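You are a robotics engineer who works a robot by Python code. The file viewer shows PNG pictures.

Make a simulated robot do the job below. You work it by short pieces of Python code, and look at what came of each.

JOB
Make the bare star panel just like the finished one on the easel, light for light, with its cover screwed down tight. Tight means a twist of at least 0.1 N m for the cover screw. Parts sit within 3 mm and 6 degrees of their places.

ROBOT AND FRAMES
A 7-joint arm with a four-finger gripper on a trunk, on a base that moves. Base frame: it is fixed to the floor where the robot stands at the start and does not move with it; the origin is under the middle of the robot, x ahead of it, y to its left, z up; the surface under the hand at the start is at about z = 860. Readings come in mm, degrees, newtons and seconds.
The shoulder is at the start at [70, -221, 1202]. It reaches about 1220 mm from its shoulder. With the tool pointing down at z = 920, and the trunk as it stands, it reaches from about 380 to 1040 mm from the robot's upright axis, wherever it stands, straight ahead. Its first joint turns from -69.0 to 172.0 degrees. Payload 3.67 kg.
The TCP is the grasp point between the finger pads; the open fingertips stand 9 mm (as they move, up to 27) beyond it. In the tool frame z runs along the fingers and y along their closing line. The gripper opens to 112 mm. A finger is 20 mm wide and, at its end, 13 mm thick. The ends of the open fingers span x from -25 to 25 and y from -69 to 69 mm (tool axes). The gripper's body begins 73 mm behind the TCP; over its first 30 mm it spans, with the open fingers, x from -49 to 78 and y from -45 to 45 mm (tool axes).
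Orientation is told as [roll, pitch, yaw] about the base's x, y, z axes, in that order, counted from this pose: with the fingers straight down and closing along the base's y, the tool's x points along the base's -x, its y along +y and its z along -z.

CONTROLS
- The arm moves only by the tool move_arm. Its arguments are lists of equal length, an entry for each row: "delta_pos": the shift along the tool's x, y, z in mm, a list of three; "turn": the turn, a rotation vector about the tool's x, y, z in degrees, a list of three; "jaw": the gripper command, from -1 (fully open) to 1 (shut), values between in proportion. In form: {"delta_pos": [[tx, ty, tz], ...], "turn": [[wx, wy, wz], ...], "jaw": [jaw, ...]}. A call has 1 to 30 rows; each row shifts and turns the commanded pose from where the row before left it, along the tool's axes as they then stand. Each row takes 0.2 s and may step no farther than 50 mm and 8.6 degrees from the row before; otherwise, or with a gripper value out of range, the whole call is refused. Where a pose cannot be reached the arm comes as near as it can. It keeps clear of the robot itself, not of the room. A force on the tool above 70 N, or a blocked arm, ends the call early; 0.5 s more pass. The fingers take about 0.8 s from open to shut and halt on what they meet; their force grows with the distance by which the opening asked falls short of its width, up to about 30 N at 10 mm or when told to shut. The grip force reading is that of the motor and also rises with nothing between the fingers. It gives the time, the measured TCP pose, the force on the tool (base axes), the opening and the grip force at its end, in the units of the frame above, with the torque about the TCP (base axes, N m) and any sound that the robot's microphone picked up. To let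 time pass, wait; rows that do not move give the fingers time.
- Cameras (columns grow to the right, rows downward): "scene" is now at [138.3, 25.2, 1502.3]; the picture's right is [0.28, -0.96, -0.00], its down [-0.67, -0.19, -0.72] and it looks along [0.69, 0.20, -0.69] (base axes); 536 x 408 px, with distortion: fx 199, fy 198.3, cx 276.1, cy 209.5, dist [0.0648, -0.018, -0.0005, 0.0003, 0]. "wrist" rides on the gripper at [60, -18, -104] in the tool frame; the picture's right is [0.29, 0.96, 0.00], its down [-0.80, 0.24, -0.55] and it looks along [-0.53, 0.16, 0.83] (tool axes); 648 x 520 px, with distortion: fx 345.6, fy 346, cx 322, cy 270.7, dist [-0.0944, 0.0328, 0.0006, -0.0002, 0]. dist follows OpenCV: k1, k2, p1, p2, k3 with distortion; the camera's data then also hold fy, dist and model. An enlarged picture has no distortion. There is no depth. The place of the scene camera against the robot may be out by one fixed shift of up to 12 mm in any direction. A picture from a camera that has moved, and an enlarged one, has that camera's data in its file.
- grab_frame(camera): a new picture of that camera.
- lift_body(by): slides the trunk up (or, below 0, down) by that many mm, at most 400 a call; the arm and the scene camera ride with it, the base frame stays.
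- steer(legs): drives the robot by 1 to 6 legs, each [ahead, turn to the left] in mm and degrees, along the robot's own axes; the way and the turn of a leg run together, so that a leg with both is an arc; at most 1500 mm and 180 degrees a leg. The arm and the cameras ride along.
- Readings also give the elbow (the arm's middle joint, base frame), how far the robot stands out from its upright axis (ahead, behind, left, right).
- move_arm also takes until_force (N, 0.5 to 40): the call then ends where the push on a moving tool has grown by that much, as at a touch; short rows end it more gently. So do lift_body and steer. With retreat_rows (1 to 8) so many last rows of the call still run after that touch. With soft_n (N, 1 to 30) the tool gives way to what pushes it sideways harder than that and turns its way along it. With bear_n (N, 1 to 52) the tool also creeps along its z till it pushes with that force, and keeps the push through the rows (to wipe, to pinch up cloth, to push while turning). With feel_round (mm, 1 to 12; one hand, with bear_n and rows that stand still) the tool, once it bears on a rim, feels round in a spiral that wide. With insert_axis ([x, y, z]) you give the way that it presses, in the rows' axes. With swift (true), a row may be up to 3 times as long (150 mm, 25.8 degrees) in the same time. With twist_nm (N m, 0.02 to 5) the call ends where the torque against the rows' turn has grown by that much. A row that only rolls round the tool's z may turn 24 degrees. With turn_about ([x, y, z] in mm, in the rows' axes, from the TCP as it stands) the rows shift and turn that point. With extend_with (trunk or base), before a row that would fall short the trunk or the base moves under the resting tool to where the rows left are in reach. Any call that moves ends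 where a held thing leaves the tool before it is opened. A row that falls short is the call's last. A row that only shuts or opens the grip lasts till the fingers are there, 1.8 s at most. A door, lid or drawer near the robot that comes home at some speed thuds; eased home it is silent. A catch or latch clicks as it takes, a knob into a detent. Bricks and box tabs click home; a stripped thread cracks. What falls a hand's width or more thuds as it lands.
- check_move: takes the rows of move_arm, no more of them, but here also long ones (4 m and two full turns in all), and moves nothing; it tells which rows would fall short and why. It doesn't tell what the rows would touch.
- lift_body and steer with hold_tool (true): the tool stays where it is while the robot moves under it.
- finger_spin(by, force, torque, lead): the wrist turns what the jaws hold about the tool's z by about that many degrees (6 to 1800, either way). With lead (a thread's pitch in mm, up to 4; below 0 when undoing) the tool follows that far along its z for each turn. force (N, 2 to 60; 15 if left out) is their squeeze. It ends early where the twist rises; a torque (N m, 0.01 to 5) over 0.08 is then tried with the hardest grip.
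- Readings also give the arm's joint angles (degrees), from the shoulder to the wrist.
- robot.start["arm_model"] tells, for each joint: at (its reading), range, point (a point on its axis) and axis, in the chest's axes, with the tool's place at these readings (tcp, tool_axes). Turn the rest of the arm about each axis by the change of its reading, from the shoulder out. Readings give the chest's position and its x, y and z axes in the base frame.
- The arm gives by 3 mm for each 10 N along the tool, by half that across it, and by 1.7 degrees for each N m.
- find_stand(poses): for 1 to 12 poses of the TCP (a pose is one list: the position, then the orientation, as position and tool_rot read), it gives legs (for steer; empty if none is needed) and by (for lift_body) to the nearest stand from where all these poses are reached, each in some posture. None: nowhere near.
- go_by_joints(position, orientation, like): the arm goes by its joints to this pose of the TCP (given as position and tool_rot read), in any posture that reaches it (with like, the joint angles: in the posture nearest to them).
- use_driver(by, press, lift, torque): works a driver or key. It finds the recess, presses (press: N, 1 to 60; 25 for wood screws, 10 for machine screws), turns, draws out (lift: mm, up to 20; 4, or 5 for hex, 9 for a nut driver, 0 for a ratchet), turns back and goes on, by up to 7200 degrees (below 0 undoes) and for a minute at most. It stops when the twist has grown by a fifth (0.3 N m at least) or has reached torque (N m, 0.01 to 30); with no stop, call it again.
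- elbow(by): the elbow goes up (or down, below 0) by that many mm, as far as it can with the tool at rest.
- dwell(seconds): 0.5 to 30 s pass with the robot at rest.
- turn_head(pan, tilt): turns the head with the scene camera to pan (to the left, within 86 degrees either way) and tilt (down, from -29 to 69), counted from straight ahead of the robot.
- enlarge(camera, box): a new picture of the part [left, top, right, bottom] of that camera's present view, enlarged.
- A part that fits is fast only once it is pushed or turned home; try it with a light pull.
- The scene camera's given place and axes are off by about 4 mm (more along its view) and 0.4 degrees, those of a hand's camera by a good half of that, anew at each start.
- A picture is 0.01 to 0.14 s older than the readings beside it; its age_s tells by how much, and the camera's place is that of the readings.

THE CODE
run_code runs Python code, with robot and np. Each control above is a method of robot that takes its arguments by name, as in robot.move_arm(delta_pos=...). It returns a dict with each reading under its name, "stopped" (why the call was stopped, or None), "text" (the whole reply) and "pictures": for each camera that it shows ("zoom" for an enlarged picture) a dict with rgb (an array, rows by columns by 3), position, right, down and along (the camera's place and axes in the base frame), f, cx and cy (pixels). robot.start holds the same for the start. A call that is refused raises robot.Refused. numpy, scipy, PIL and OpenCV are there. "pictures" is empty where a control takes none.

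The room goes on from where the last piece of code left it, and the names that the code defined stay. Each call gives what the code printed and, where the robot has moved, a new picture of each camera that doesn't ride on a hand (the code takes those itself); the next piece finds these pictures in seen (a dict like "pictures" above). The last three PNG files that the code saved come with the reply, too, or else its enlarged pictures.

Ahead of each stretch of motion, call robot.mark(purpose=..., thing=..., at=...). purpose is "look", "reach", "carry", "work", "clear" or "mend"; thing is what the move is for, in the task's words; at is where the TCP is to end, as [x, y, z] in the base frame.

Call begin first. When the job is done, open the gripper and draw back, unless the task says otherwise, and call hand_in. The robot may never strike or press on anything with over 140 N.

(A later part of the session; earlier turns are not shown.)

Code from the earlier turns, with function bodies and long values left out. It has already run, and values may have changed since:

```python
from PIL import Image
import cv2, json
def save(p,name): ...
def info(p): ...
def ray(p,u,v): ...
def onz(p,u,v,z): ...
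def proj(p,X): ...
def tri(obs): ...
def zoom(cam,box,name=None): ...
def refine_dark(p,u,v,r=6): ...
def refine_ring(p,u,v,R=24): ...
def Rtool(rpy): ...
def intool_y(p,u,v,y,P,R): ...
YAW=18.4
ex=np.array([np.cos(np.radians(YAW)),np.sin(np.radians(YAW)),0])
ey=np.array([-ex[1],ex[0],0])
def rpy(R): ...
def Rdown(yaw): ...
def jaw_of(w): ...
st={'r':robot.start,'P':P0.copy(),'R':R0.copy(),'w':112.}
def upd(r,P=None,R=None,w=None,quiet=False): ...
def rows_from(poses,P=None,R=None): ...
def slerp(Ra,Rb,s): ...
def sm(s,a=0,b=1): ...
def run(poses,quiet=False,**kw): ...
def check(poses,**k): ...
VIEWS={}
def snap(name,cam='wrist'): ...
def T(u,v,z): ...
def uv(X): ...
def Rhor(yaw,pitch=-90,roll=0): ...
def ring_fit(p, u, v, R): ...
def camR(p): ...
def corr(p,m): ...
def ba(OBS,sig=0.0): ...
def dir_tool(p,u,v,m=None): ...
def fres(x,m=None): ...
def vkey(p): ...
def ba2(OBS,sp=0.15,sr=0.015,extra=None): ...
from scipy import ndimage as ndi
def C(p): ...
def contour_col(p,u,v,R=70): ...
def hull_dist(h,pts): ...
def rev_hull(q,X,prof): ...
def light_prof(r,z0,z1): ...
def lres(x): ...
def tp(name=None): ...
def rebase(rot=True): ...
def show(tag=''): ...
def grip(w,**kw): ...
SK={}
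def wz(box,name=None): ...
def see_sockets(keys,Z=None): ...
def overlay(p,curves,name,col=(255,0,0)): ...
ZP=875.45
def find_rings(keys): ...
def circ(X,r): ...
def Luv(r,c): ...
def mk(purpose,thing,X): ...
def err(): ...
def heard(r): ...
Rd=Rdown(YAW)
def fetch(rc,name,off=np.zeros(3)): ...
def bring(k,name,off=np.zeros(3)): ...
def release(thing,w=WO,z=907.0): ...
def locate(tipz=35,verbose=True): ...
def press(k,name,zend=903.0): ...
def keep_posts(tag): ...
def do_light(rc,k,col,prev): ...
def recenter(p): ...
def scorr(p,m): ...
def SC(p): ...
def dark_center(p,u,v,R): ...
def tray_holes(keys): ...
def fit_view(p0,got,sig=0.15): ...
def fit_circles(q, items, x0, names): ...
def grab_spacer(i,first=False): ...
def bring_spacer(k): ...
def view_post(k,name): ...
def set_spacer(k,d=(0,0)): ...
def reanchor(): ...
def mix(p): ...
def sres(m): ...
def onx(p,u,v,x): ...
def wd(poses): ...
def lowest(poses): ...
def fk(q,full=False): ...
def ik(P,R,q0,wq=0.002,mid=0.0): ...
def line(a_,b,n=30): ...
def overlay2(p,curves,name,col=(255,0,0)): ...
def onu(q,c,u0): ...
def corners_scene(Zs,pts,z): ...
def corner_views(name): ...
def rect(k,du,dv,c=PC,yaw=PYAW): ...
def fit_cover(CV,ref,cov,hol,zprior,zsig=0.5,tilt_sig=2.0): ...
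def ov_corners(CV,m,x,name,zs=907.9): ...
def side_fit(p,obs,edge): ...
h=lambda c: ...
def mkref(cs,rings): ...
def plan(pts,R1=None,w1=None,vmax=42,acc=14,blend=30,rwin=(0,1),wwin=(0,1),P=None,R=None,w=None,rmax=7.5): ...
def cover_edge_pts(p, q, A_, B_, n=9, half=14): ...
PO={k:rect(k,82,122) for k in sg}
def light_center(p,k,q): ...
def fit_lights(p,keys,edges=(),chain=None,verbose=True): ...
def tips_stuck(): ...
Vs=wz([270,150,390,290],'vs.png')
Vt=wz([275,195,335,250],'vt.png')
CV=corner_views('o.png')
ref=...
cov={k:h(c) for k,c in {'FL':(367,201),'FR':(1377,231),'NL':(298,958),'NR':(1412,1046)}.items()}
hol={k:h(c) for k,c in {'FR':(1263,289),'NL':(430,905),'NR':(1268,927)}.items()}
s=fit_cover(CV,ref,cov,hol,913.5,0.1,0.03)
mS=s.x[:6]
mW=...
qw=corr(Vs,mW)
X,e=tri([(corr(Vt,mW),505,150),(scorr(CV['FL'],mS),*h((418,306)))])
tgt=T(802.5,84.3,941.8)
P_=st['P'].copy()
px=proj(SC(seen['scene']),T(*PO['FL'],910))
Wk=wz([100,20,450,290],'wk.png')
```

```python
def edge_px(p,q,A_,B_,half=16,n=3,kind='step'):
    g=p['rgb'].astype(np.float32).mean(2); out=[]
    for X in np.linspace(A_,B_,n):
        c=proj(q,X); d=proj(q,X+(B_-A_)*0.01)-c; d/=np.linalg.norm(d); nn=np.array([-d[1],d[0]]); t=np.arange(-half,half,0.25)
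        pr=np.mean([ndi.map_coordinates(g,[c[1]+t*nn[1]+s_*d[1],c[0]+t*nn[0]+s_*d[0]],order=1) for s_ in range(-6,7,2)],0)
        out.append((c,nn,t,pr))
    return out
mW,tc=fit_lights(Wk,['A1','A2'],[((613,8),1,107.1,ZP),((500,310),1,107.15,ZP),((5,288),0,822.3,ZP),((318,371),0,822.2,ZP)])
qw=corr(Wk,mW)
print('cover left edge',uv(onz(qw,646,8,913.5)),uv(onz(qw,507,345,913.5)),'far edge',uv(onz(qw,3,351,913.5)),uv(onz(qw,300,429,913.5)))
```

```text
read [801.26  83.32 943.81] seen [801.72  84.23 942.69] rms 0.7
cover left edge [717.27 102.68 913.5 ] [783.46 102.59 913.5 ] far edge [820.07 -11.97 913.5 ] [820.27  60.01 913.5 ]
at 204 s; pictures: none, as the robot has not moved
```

```python
st['P']=T(801.9,84.2,942.3)
mk('mend','cover screw',T(802.3,84.6,976))
r=run(plan([T(802.3,84.6,950),T(802.3,84.6,976)],Rd,0,vmax=10,acc=4,blend=3)); show(); print(heard(r))
px=proj(SC(seen['scene']),T(802.3,84.6,925)); G5=zoom('scene',[px[0]-12,px[1]-11,px[0]+13,px[1]+8],'g5.png')
Image.fromarray(G5['rgb'][170:320,190:370]).resize((1080,900),Image.BICUBIC).save('g5b.png')
```

```text
t 205.7 pos [736.4, 333.3, 978.1] rot [-0.2, 0.1, 18.3] F [0.3, -0.3, -1.0] T [-0.03, 0.0, 0.01] w 0.0 g 22.3 stop None | cmd [734.58 333.52 976.  ]
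 true [802.25  83.41 976.74] rpy [-0.18  0.19 18.57] cmd [802.3  84.6 976. ]
[]
at 206 s; pictures: scene, g5.png, g5b.png
```

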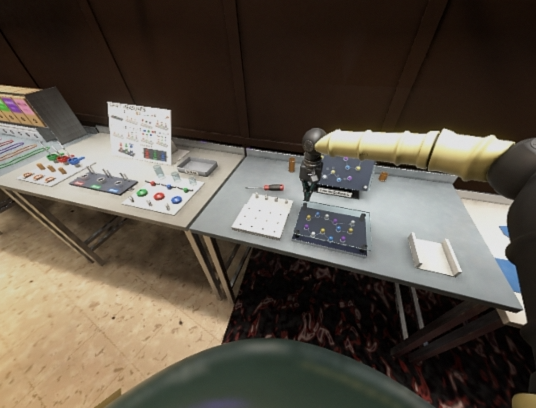

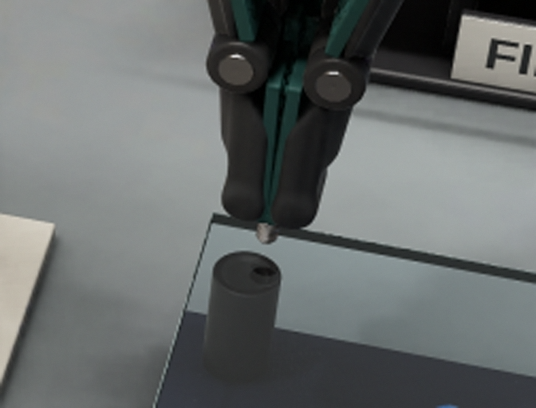

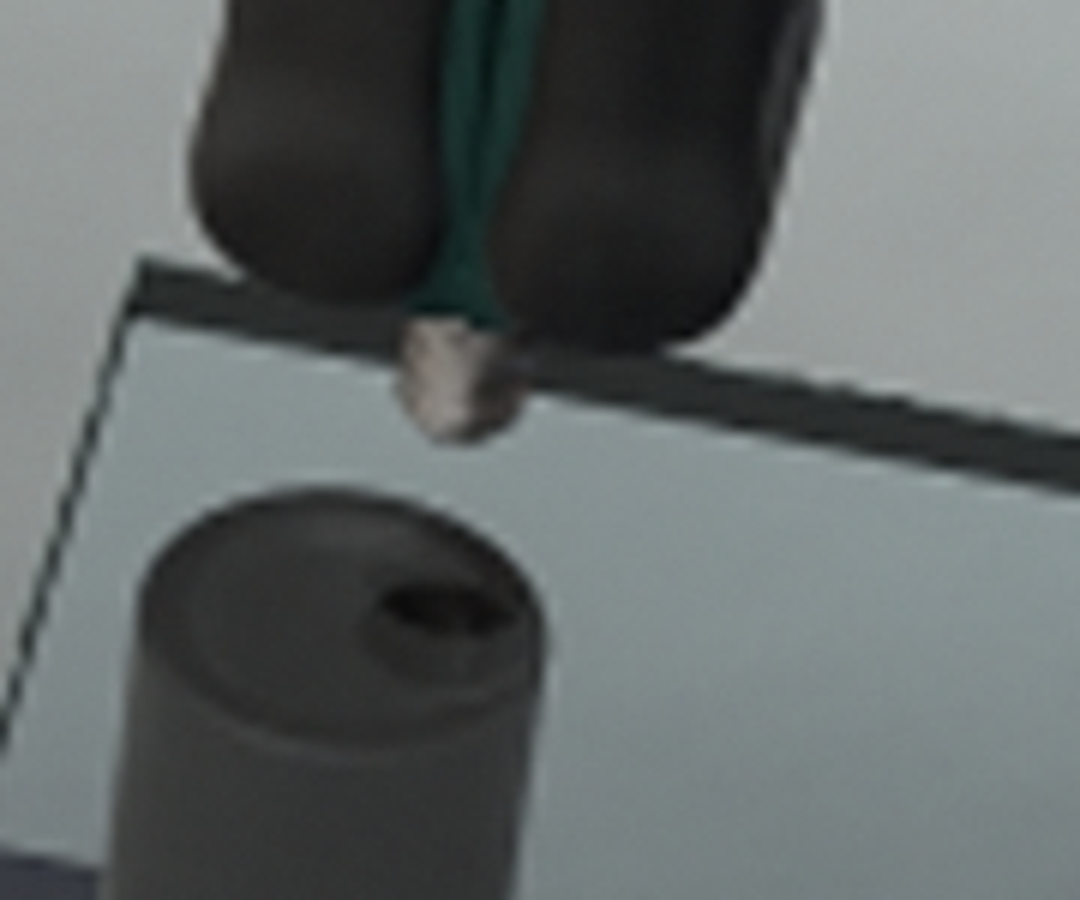

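```python
qs=scorr(G5,mS); hc=uv(onz(qs,264,273.5,911.5)); print('hole',hc,'spacer',uv(onz(qs,247,272.5,909.5)))
print('tip',onu(qs,(266.5,238.5),hc[0]),'lowest',onu(qs,(266,243.5),hc[0]-1.5))
Wk=wz([100,20,450,290],'wk.png')
mW,tc=fit_lights(Wk,['A1','A2'])
```

```text
hole [802.86  84.71 911.5 ] spacer [804.2  89.5 909.5]
tip [802.86  85.34 924.2 ] lowest [801.36  85.16 923.7 ]
read [802.16  83.32 976.74] seen [802.51  83.95 974.65] rms 0.42
at 206 s; pictures: wk.png
```

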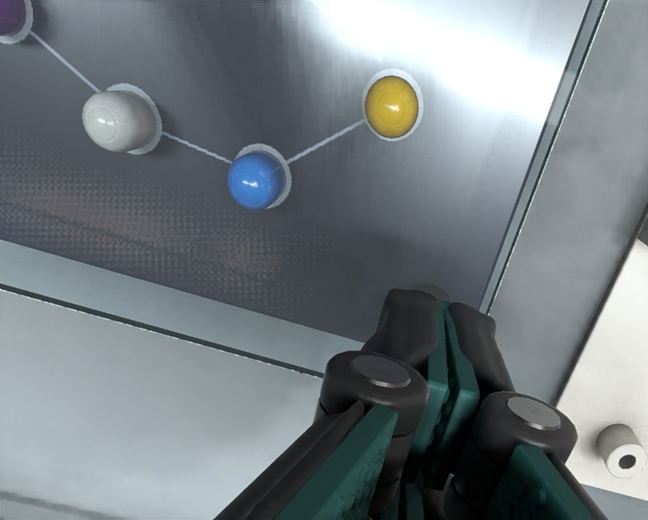

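```python
st['P']=T(802.4,83.9,976.0); st['R']=Rtool([-0.18,0.15,18.45])
R45=Rdown(YAW+45)
a1=np.array([803.35,83.8]); a2=np.array([804.6,90.0]); a3=np.array([804.4,88.8])
poses=[(T(*(np.array([802.4,83.9])+(a1-[802.4,83.9])*f),976-6*f),slerp(st['R'],R45,f),0) for f in np.linspace(0,1,7)[1:]]
poses+=[(T(*a1,z),R45,0) for z in (966,961,955,950,947)]
poses+=[(T(*(a1+(a2-a1)*f),946.5),R45,0) for f in (0.25,0.55,0.85,1)]+[(T(*a3,946),R45,0),(T(*a3,945),R45,0)]
print(check(poses))
mk('mend','cover screw',T(*a3,944)); r=run(poses,until_force=4.5); show(); print(r['joint angles'])
tp('w25'); CV=corner_views('o.png'); Image.open('o.png').resize((1608,1224),Image.BICUBIC).point(lambda v:min(255,int(v*1.4))).save('o.png')
```

```text
every row is in reach
t 207.9 pos [734.8, 332.0, 973.0] rot [0.0, -0.2, 62.9] F [-0.8, -0.2, 0.9] T [-0.02, -0.01, -0.01] w 0.0 g 22.9 stop stopped in row 8: the force on the tool changed by as much as was asked; the commanded pose now lies on the row's line, as far along as the tool got | cmd [734.8 332.  973. ]
time_s: 207.9
position: [734.8, 332.0, 973.0]
tool_rot: [0.0, -0.2, 62.9]
wrist_force: [-0.8, -0.2, 0.9]
torque: [-0.02, -0.01, -0.01]
gripper_width: 0.0
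grasp_force: 22.9
joint angles: [98.7, 16.0, 75.3, 83.7, 99.7, 78.6, -159.0]
elbow: [648.2, -132.8, 1275.5]
joints allow a turn about the tool's z of: [360.0, -10.0]
trunk travel left (down, up): [-657.0, 183.0]
robot x, y, heading: [2.1, -1.9, 18.2]
stands out: [860.0, 280.0, 300.0, 419.0]
chest position: [-0.3, -0.2, 1212.7]
chest axes: [[0.95, 0.3124, -0.0002], [-0.3124, 0.95, 0.0002], [0.0003, -0.0002, 1.0]]
head pan, tilt: [16.1, 43.9]
stopped in row 8: the force on the tool changed by as much as was asked; the commanded pose now lies on the row's line, as far along as the tool got
 true [803.47  82.92 971.01] rpy [ 0.12 -0.26 62.98] cmd [802.03  83.09 973.  ]
[98.7, 16.0, 75.3, 83.7, 99.7, 78.6, -159.0]
at 208 s; pictures: scene, w25.png, o.png
```

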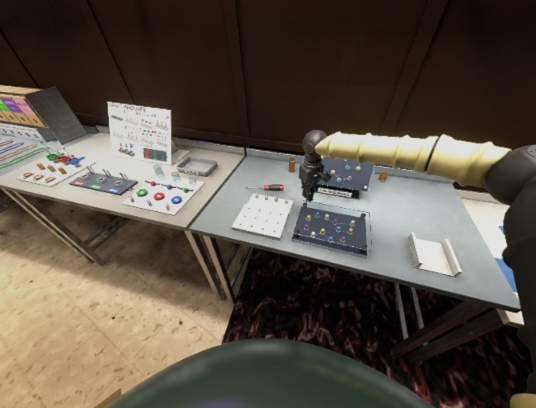

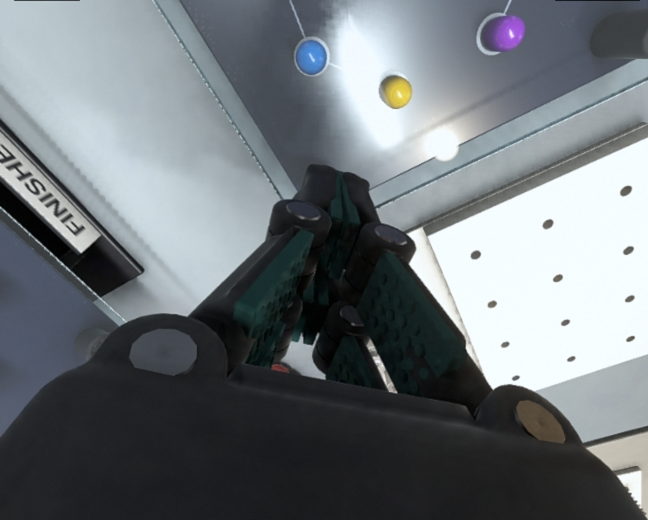

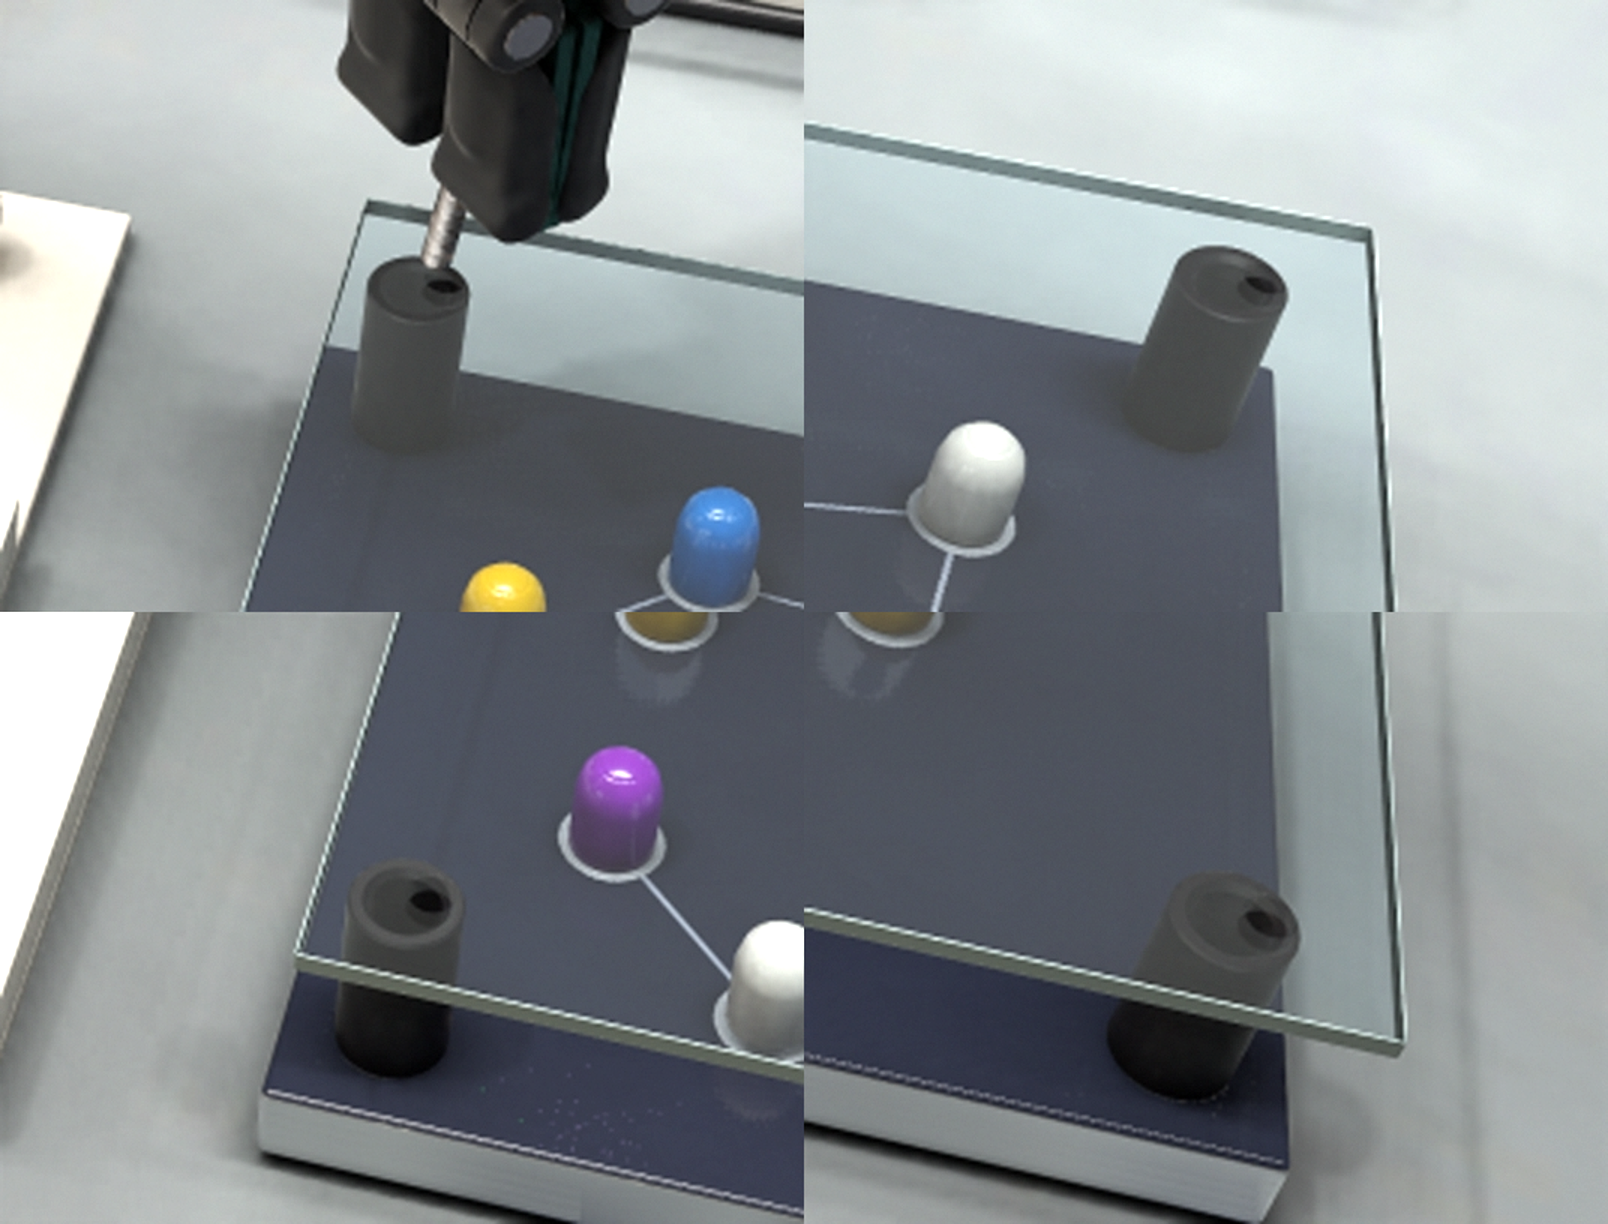

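```python
px=proj(SC(seen['scene']),T(802.3,84.6,925)); G5=zoom('scene',[px[0]-12,px[1]-11,px[0]+13,px[1]+8],'g5.png')
Image.fromarray(G5['rgb'][140:300,180:340]).resize((1120,1120),Image.BICUBIC).save('g5b.png')
Wk=wz([250,0,600,280],'wk.png'); mW,tc=fit_lights(Wk,['A1','A2','B1'])
```

```text
read [803.51  83.05 971.01] seen [803.84  84.04 969.51] rms 0.99
at 208 s; pictures: g5.png, g5b.png, wk.png
```

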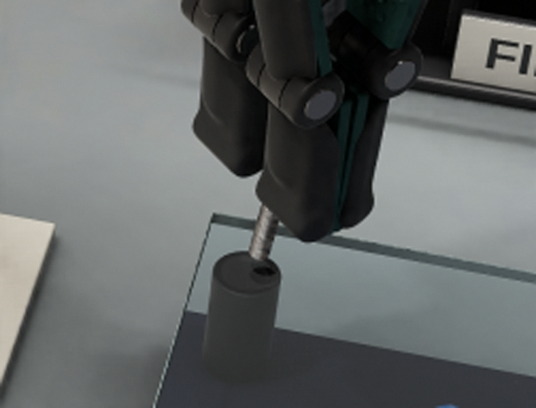

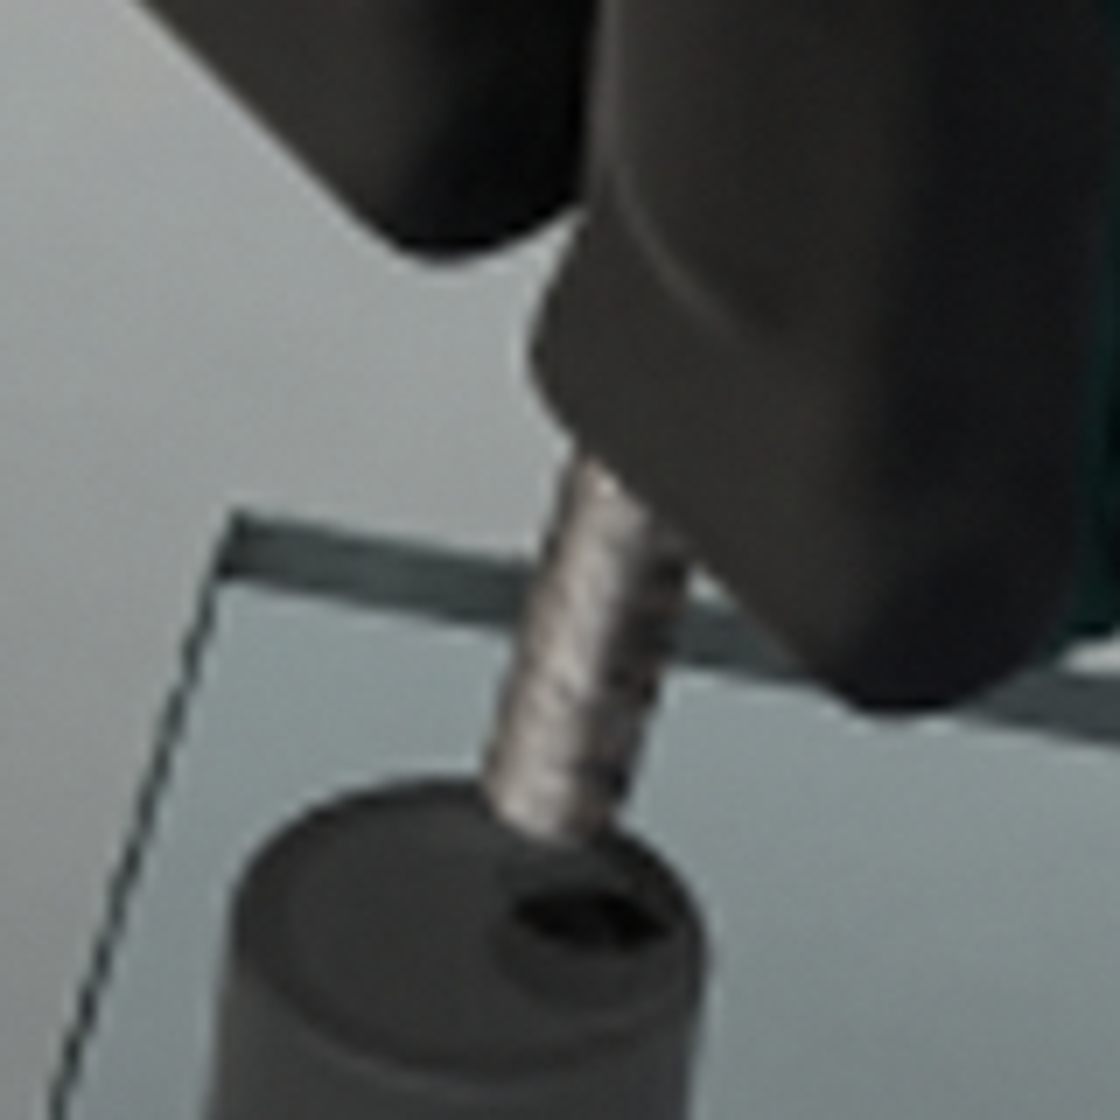

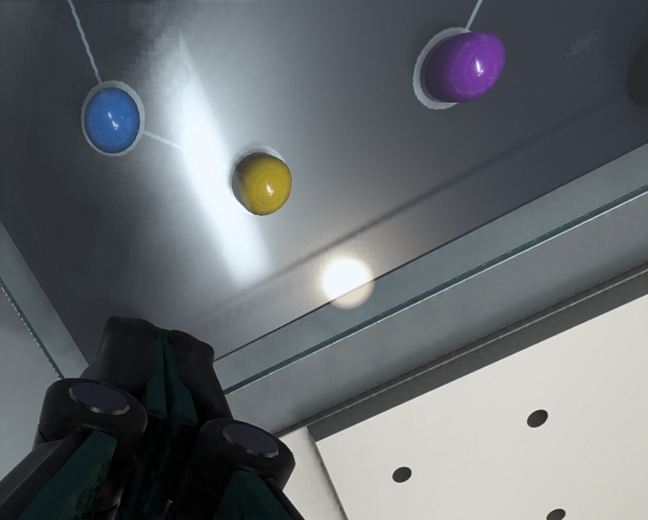

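```python
qs=scorr(G5,mS); Rn=Rtool([0.06,-0.23,62.95])
hc=uv(onz(qs,264,273.5,911.5)); Pn_=T(803.6,83.8,970.3)
def onplane(q,c,P,n):
    o,d=ray(q,*c); return o+d*((P-o)@n)/(d@n)
A_=onplane(qs,(268.1,218.9),Pn_,Rn[:,0]); B_=onplane(qs,(258.4,254.6),Pn_,Rn[:,0])
print(hc,uv(A_),uv(B_),Rn.T@(A_-Pn_),Rn.T@(B_-Pn_)); d=Rn.T@(B_-A_); print('lean',np.degrees(np.arctan2(d[1],d[2])))
```

```text
[802.76  84.59 911.5 ] [802.18  85.46 931.71] [801.07  86.66 919.4 ] [ 0.    2.14 38.59] [ 0.    3.75 50.91]
lean 7.478658910567389
at 208 s; pictures: none, as the robot has not moved
```

```python
st['P']=T(803.6,83.8,970.3); st['R']=Rn.copy()
xh=uv(R45[:,0])[:2]; yh=uv(R45[:,1])[:2]; print(xh,yh)
hole=np.array([802.6,84.6]); post=PO['FL']
def yoff(zt): return 0.15+0.131*(min(zt,52)-23.5)
poses=[]
for z,b in ((969,0.5),(967,0.6),(964,0.7),(961,0.9),(957,1.1),(953,1.3),(949.5,1.6),(946.8,2.2)):
    poses.append((T(*(hole-b*xh-yoff(z-911.5)*yh),z),R45,0))
tipy=yoff(52); end=post-tipy*yh
last=uv(poses[-1][0])[:2]
for f in (0.4,0.8,1): poses.append((T(*(last+(end-1.0*xh-last)*f),946.5),R45,0))
poses+=[(T(*end,945.8),R45,0),(T(*end,945),R45,0)]
print([uv(p[0]).round(1).tolist() for p in poses])
mk('mend','cover screw',T(*end,945)); r=run(poses,until_force=4.5); show()
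Wk=wz([250,0,600,280],'wk.png'); mW,tc=fit_lights(Wk,['A1','A2'])
CV=corner_views('o.png'); Image.open('o.png').resize((1608,1224),Image.BICUBIC).point(lambda v:min(255,int(v*1.4))).save('o.png')
```

```text
[-0.71 -0.71] [-0.71  0.71]
[[805.7, 82.2, 969.0], [805.8, 82.3, 967.0], [805.8, 82.3, 964.0], [805.8, 82.7, 961.0], [805.5, 83.2, 957.0], [805.3, 83.7, 953.0], [805.2, 84.3, 949.5], [805.4, 85.0, 946.8], [806.2, 85.8, 946.5], [807.0, 86.7, 946.5], [807.4, 87.1, 946.5], [806.7, 86.4, 945.8], [806.7, 86.4, 945.0]]
t 209.2 pos [739.5, 332.4, 972.1] rot [-0.4, 0.1, 63.4] F [-0.1, -0.7, -0.4] T [-0.05, 0.0, -0.02] w 0.0 g 22.4 stop stopped in row 4: the force on the tool changed by as much as was asked; the commanded pose now lies on the row's line, as far along as the tool got | cmd [739.5 332.4 972.1]
time_s: 209.2
position: [739.5, 332.4, 972.1]
tool_rot: [-0.4, 0.1, 63.4]
wrist_force: [-0.1, -0.7, -0.4]
torque: [-0.05, 0.0, -0.02]
gripper_width: 0.0
grasp_force: 22.4
joint angles: [98.8, 15.8, 75.1, 83.3, 99.7, 78.9, -159.6]
elbow: [649.9, -134.1, 1277.7]
joints allow a turn about the tool's z of: [360.0, -10.0]
trunk travel left (down, up): [-657.0, 183.0]
robot x, y, heading: [2.1, -1.9, 18.2]
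stands out: [862.0, 280.0, 300.0, 417.0]
chest position: [-0.4, -0.2, 1212.6]
chest axes: [[0.95, 0.3124, -0.0001], [-0.3124, 0.95, 0.0002], [0.0002, -0.0002, 1.0]]
head pan, tilt: [16.1, 43.9]
stopped in row 4: the force on the tool changed by as much as was asked; the commanded pose now lies on the row's line, as far along as the tool got
 true [806.26  82.3  972.29] rpy [-0.27 -0.07 63.57] cmd [806.62  81.98 972.1 ]
read [806.38  82.23 972.29] seen [806.05  82.92 968.27] rms 0.87
at 209 s; pictures: scene, wk.png, o.png
```

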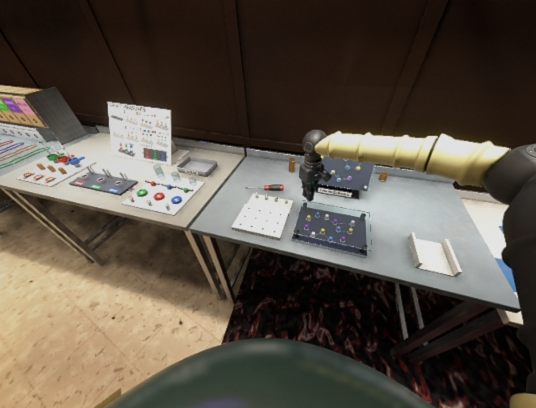

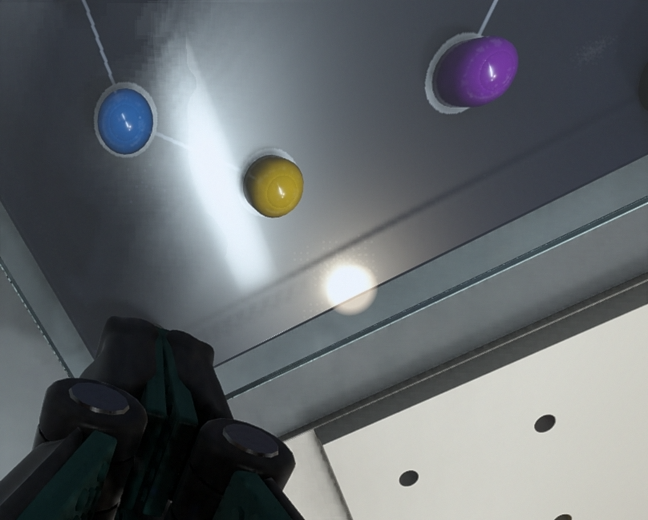

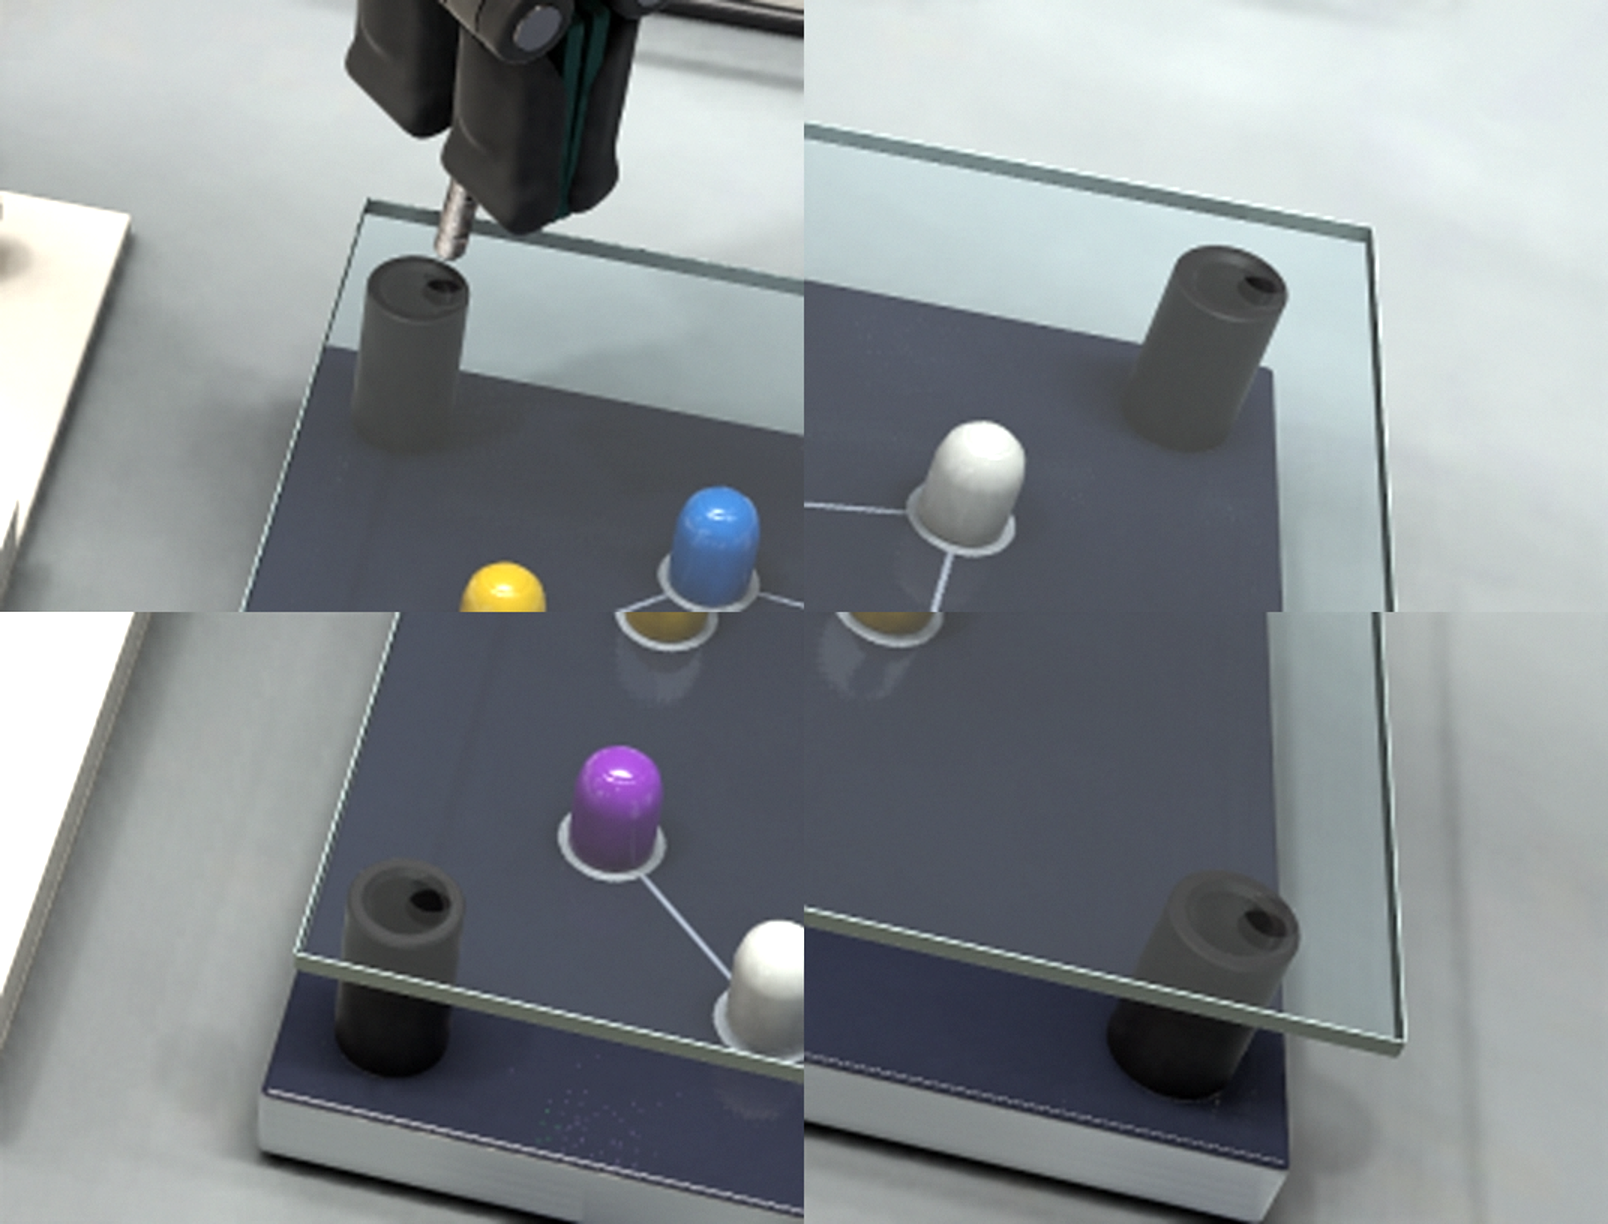

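```python
px=proj(SC(seen['scene']),T(802.3,84.6,925)); G5b=zoom('scene',[px[0]-12,px[1]-11,px[0]+13,px[1]+8])
acc_=[zoom('scene',[px[0]-12,px[1]-11,px[0]+13,px[1]+8])['rgb'].astype(float) for i in range(4)]
im=np.clip(np.mean(acc_,0)*1.3,0,255).astype(np.uint8)
Image.fromarray(im[140:300,180:340]).resize((1120,1120),Image.BICUBIC).save('g5b.png')
Wl=wz([0,0,648,520]); 
got=[]
for k in [(2,3),(1,3),(0,3),(2,2),(1,2),(0,2)]:
    X=T(*Luv(*k),877.1); c=proj(C(VIEWS['w25']),X); l=int(np.clip(c[0]-40,0,560)); t=int(np.clip(c[1]-32,0,434)); p=wz([l,t,l+80,t+64]); c=proj(C(p),X); got.append((p,X,np.array(dark_center(p,*c,70))))
for k in ('A2',):
    X=T(*SK[k],ZP); c=proj(C(VIEWS['w25']),X); l=int(c[0]-40); t=int(max(c[1]-32,0)); p=wz([l,t,l+80,t+64],'a2.png'); c=proj(C(p),X)
st['P']=T(806.3,82.3,971.5); st['R']=Rtool([-0.33,0,63.5])
p0=robot.grab_frame(camera='wrist')['pictures']['wrist']; mq,eq=fit_view(p0,got); print(uv(st['P']+eq))
qw=corr(Wk,mq); print('cover left',uv(onz(qw,645,200,913.5)),uv(onz(qw,230,394,913.5)),'far',uv(onz(qw,3,268,913.5)),uv(onz(qw,63,377,913.5)),'panel',uv(onz(qw,645,157,ZP)),uv(onz(qw,220,366,ZP)),uv(onz(qw,3,208,ZP)),uv(onz(qw,90,355,ZP)))
```

```text
n 6 read-chain [-0.03  0.05  0.79] seen-chain [-0.04 -0.11 -0.17] rms 0.51
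[806.26  82.19 971.33]
cover left [672.57 101.53 913.5 ] [782.99 101.04 913.5 ] far [821.83  40.29 913.5 ] [823.76  73.42 913.5 ] panel [648.34 106.63 875.45] [783.87 107.08 875.45] [822.6   29.25 875.45] [822.44  82.07 875.45]
at 209 s; pictures: g5b.png, a2.png
```

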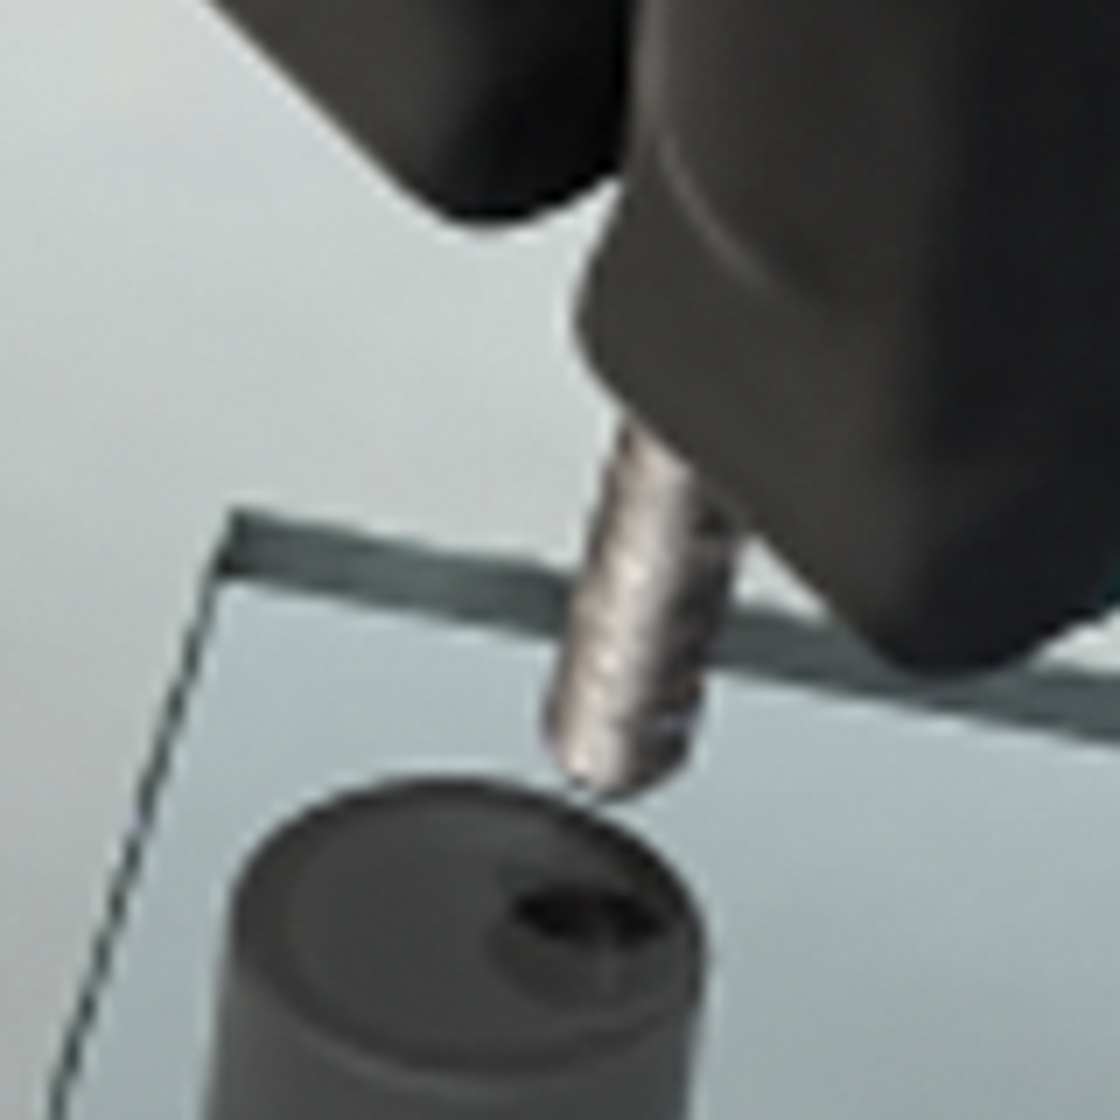

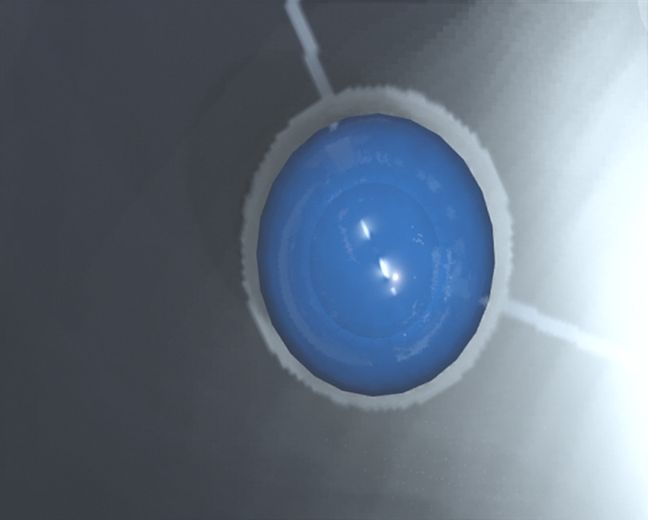

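```python
def profile_edges(p,q,A_,B_,z,ax,half=5.0):
    # brightness across a line, sampled in the plane z; returns offsets(mm) and profile
    g=p['rgb'].astype(np.float32).mean(2); t=np.arange(-half,half,0.05); n=ex if ax==0 else ey; prs=[]
    for X in np.linspace(A_,B_,15):
        c=proj(q,X+t[:,None]*n); prs.append(ndi.map_coordinates(g,[c[:,1],c[:,0]],order=1))
    return t,np.mean(prs,0)
Wm=wz([215,90,325,200]); Wn=wz([365,130,475,220]); 
qa_=corr(Wm,mq); qb_=corr(Wn,mq)
overlay2(Wm,[proj(qa_,line((820.4,40,913.5),(820.4,90,913.5))),proj(qa_,line((822.2,40,ZP),(822.2,90,ZP)))],'a.png')
overlay2(Wn,[proj(qb_,line((740,102.6,913.5),(800,102.6,913.5))),proj(qb_,line((740,107.1,ZP),(800,107.1,ZP)))],'b.png')
qs=scorr(G5b,mS); Rn=Rtool([-0.33,0,63.5]); Pn_=T(806.26,82.2,971.3)
c7=lambda x,y:(180+(x+.5)/7-.5,140+(y+.5)/7-.5)
A_=onplane(qs,c7(672,505),Pn_,Rn[:,0]); B_=onplane(qs,c7(620,735),Pn_,Rn[:,0])
print(uv(A_),uv(B_),Rn.T@(A_-Pn_),Rn.T@(B_-Pn_)); d=Rn.T@(B_-A_); print('lean',np.degrees(np.arctan2(d[1],d[2])))
print('hole',uv(onz(qs,*c7(590,912),911.5)),uv(onz(qs,*c7(582,940),911.5)),'corner',uv(onz(qs,*c7(235,510),913.5)))
for nm,c in {'near finger low':(940,680),'far finger low':(490,230)}.items(): print(nm,c7(*c))
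tips=np.array([[x,y,27] for x in (-25,-5,5,25) for y in (-12.5,12.5)]); im=np.clip(G5b['rgb']*1.3,0,255).astype(np.uint8)[140:300,180:340]; im=cv2.resize(im,None,fx=7,fy=7,interpolation=cv2.INTER_CUBIC)
for X in list(Pn_+tips@Rn.T)+[Pn_+Rn@[0,0,z] for z in (40,46,52)]:
    c=(proj(qs,X)-[180,140]+.5)*7; cv2.circle(im,(int(c[0]),int(c[1])),5,(255,0,0),-1)
Image.fromarray(im).save('g5b.png')
```

```text
[804.47  83.99 932.69] [803.76  84.7  921.21] [ 0.    2.75 38.59] [ 0.    3.82 50.07]
lean 5.327074228615144
hole [804.15  84.94 911.5 ] [802.43  84.95 911.5 ] corner [821.78 102.67 913.5 ]
near finger low (313.8571428571429, 236.71428571428572)
far finger low (249.57142857142856, 172.42857142857144)
at 209 s; pictures: a.png, b.png, g5b.png
```

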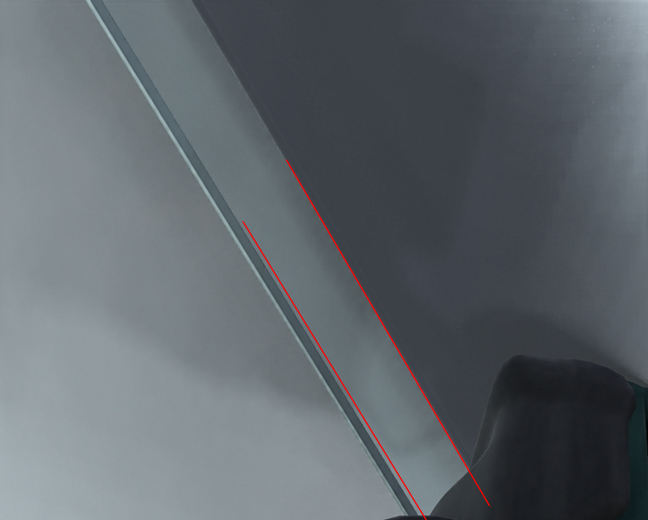

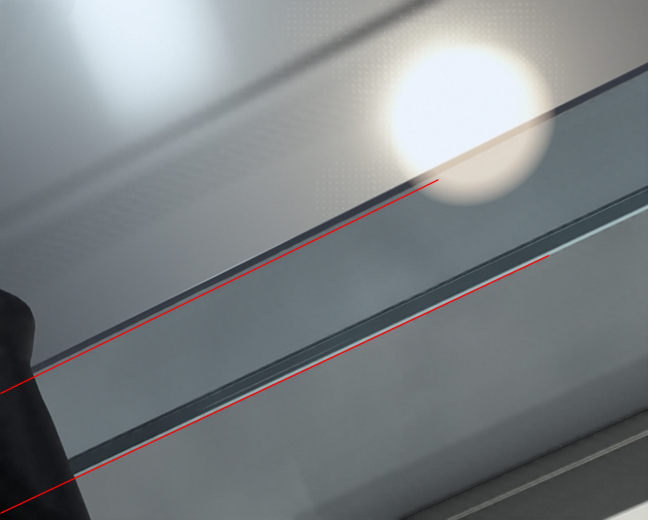

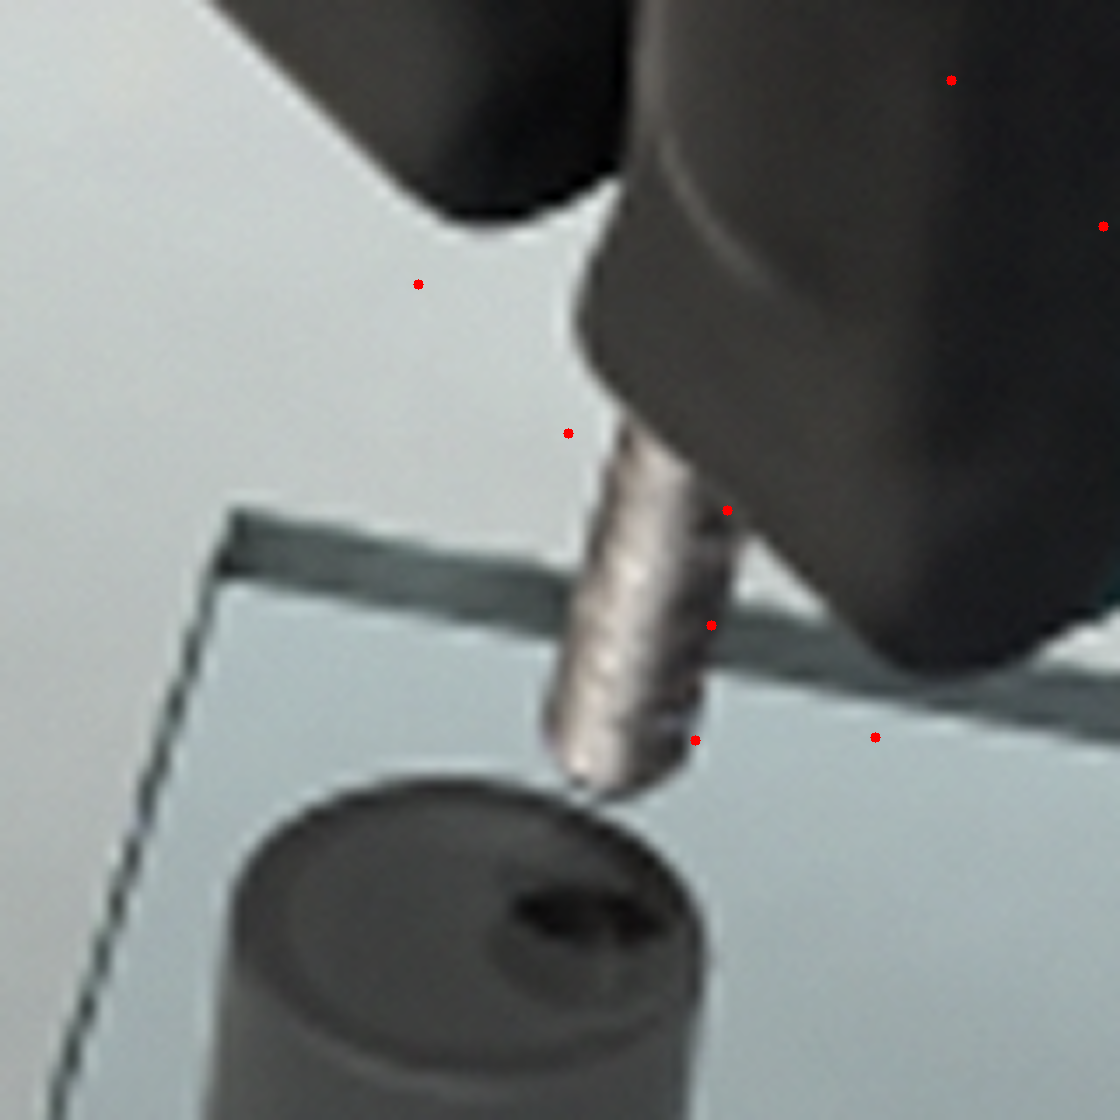

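```python
st['P']=T(806.26,82.2,971.3); st['R']=Rtool([-0.33,0,63.5])
hole=np.array([803.9,84.8]); b0=hole-3.95*yh+0.1*yh-0.2*xh
poses=[(T(*b0,z),R45,0) for z in (969,966.5,964,962.8)]+[(T(*(b0-d*xh),962.6),R45,0) for d in (1.2,2.6,4.0)]+[(T(*(b0-3.2*xh+0.5*yh),962.3),R45,0)]
mk('mend','cover screw',poses[-1][0]); r=run(poses); show()
def crop7(name,c=(802.3,84.6,925)):
    px=proj(SC(robot.grab_frame(camera='scene')['pictures']['scene']),T(*c)); ps=[zoom('scene',[px[0]-12,px[1]-11,px[0]+13,px[1]+8]) for i in range(3)]
    im=np.clip(np.mean([p['rgb'].astype(float) for p in ps],0)*1.3,0,255).astype(np.uint8)
    Image.fromarray(im[140:300,180:340]).resize((1120,1120),Image.BICUBIC).save(name); return ps[0]
G5b=crop7('g5b.png')
```

```text
t 211.1 pos [740.6, 334.3, 968.5] rot [0.0, -0.2, 63.5] F [0.5, -0.4, 11.4] T [-0.03, 0.01, -0.04] w 0.0 g 22.7 stop None | cmd [740.55 335.76 962.3 ]
 true [808.58  83.95 967.77] rpy [ 0.   -0.26 63.41] cmd [808.67  84.84 962.3 ]
at 211 s; pictures: scene, g5b.png
```

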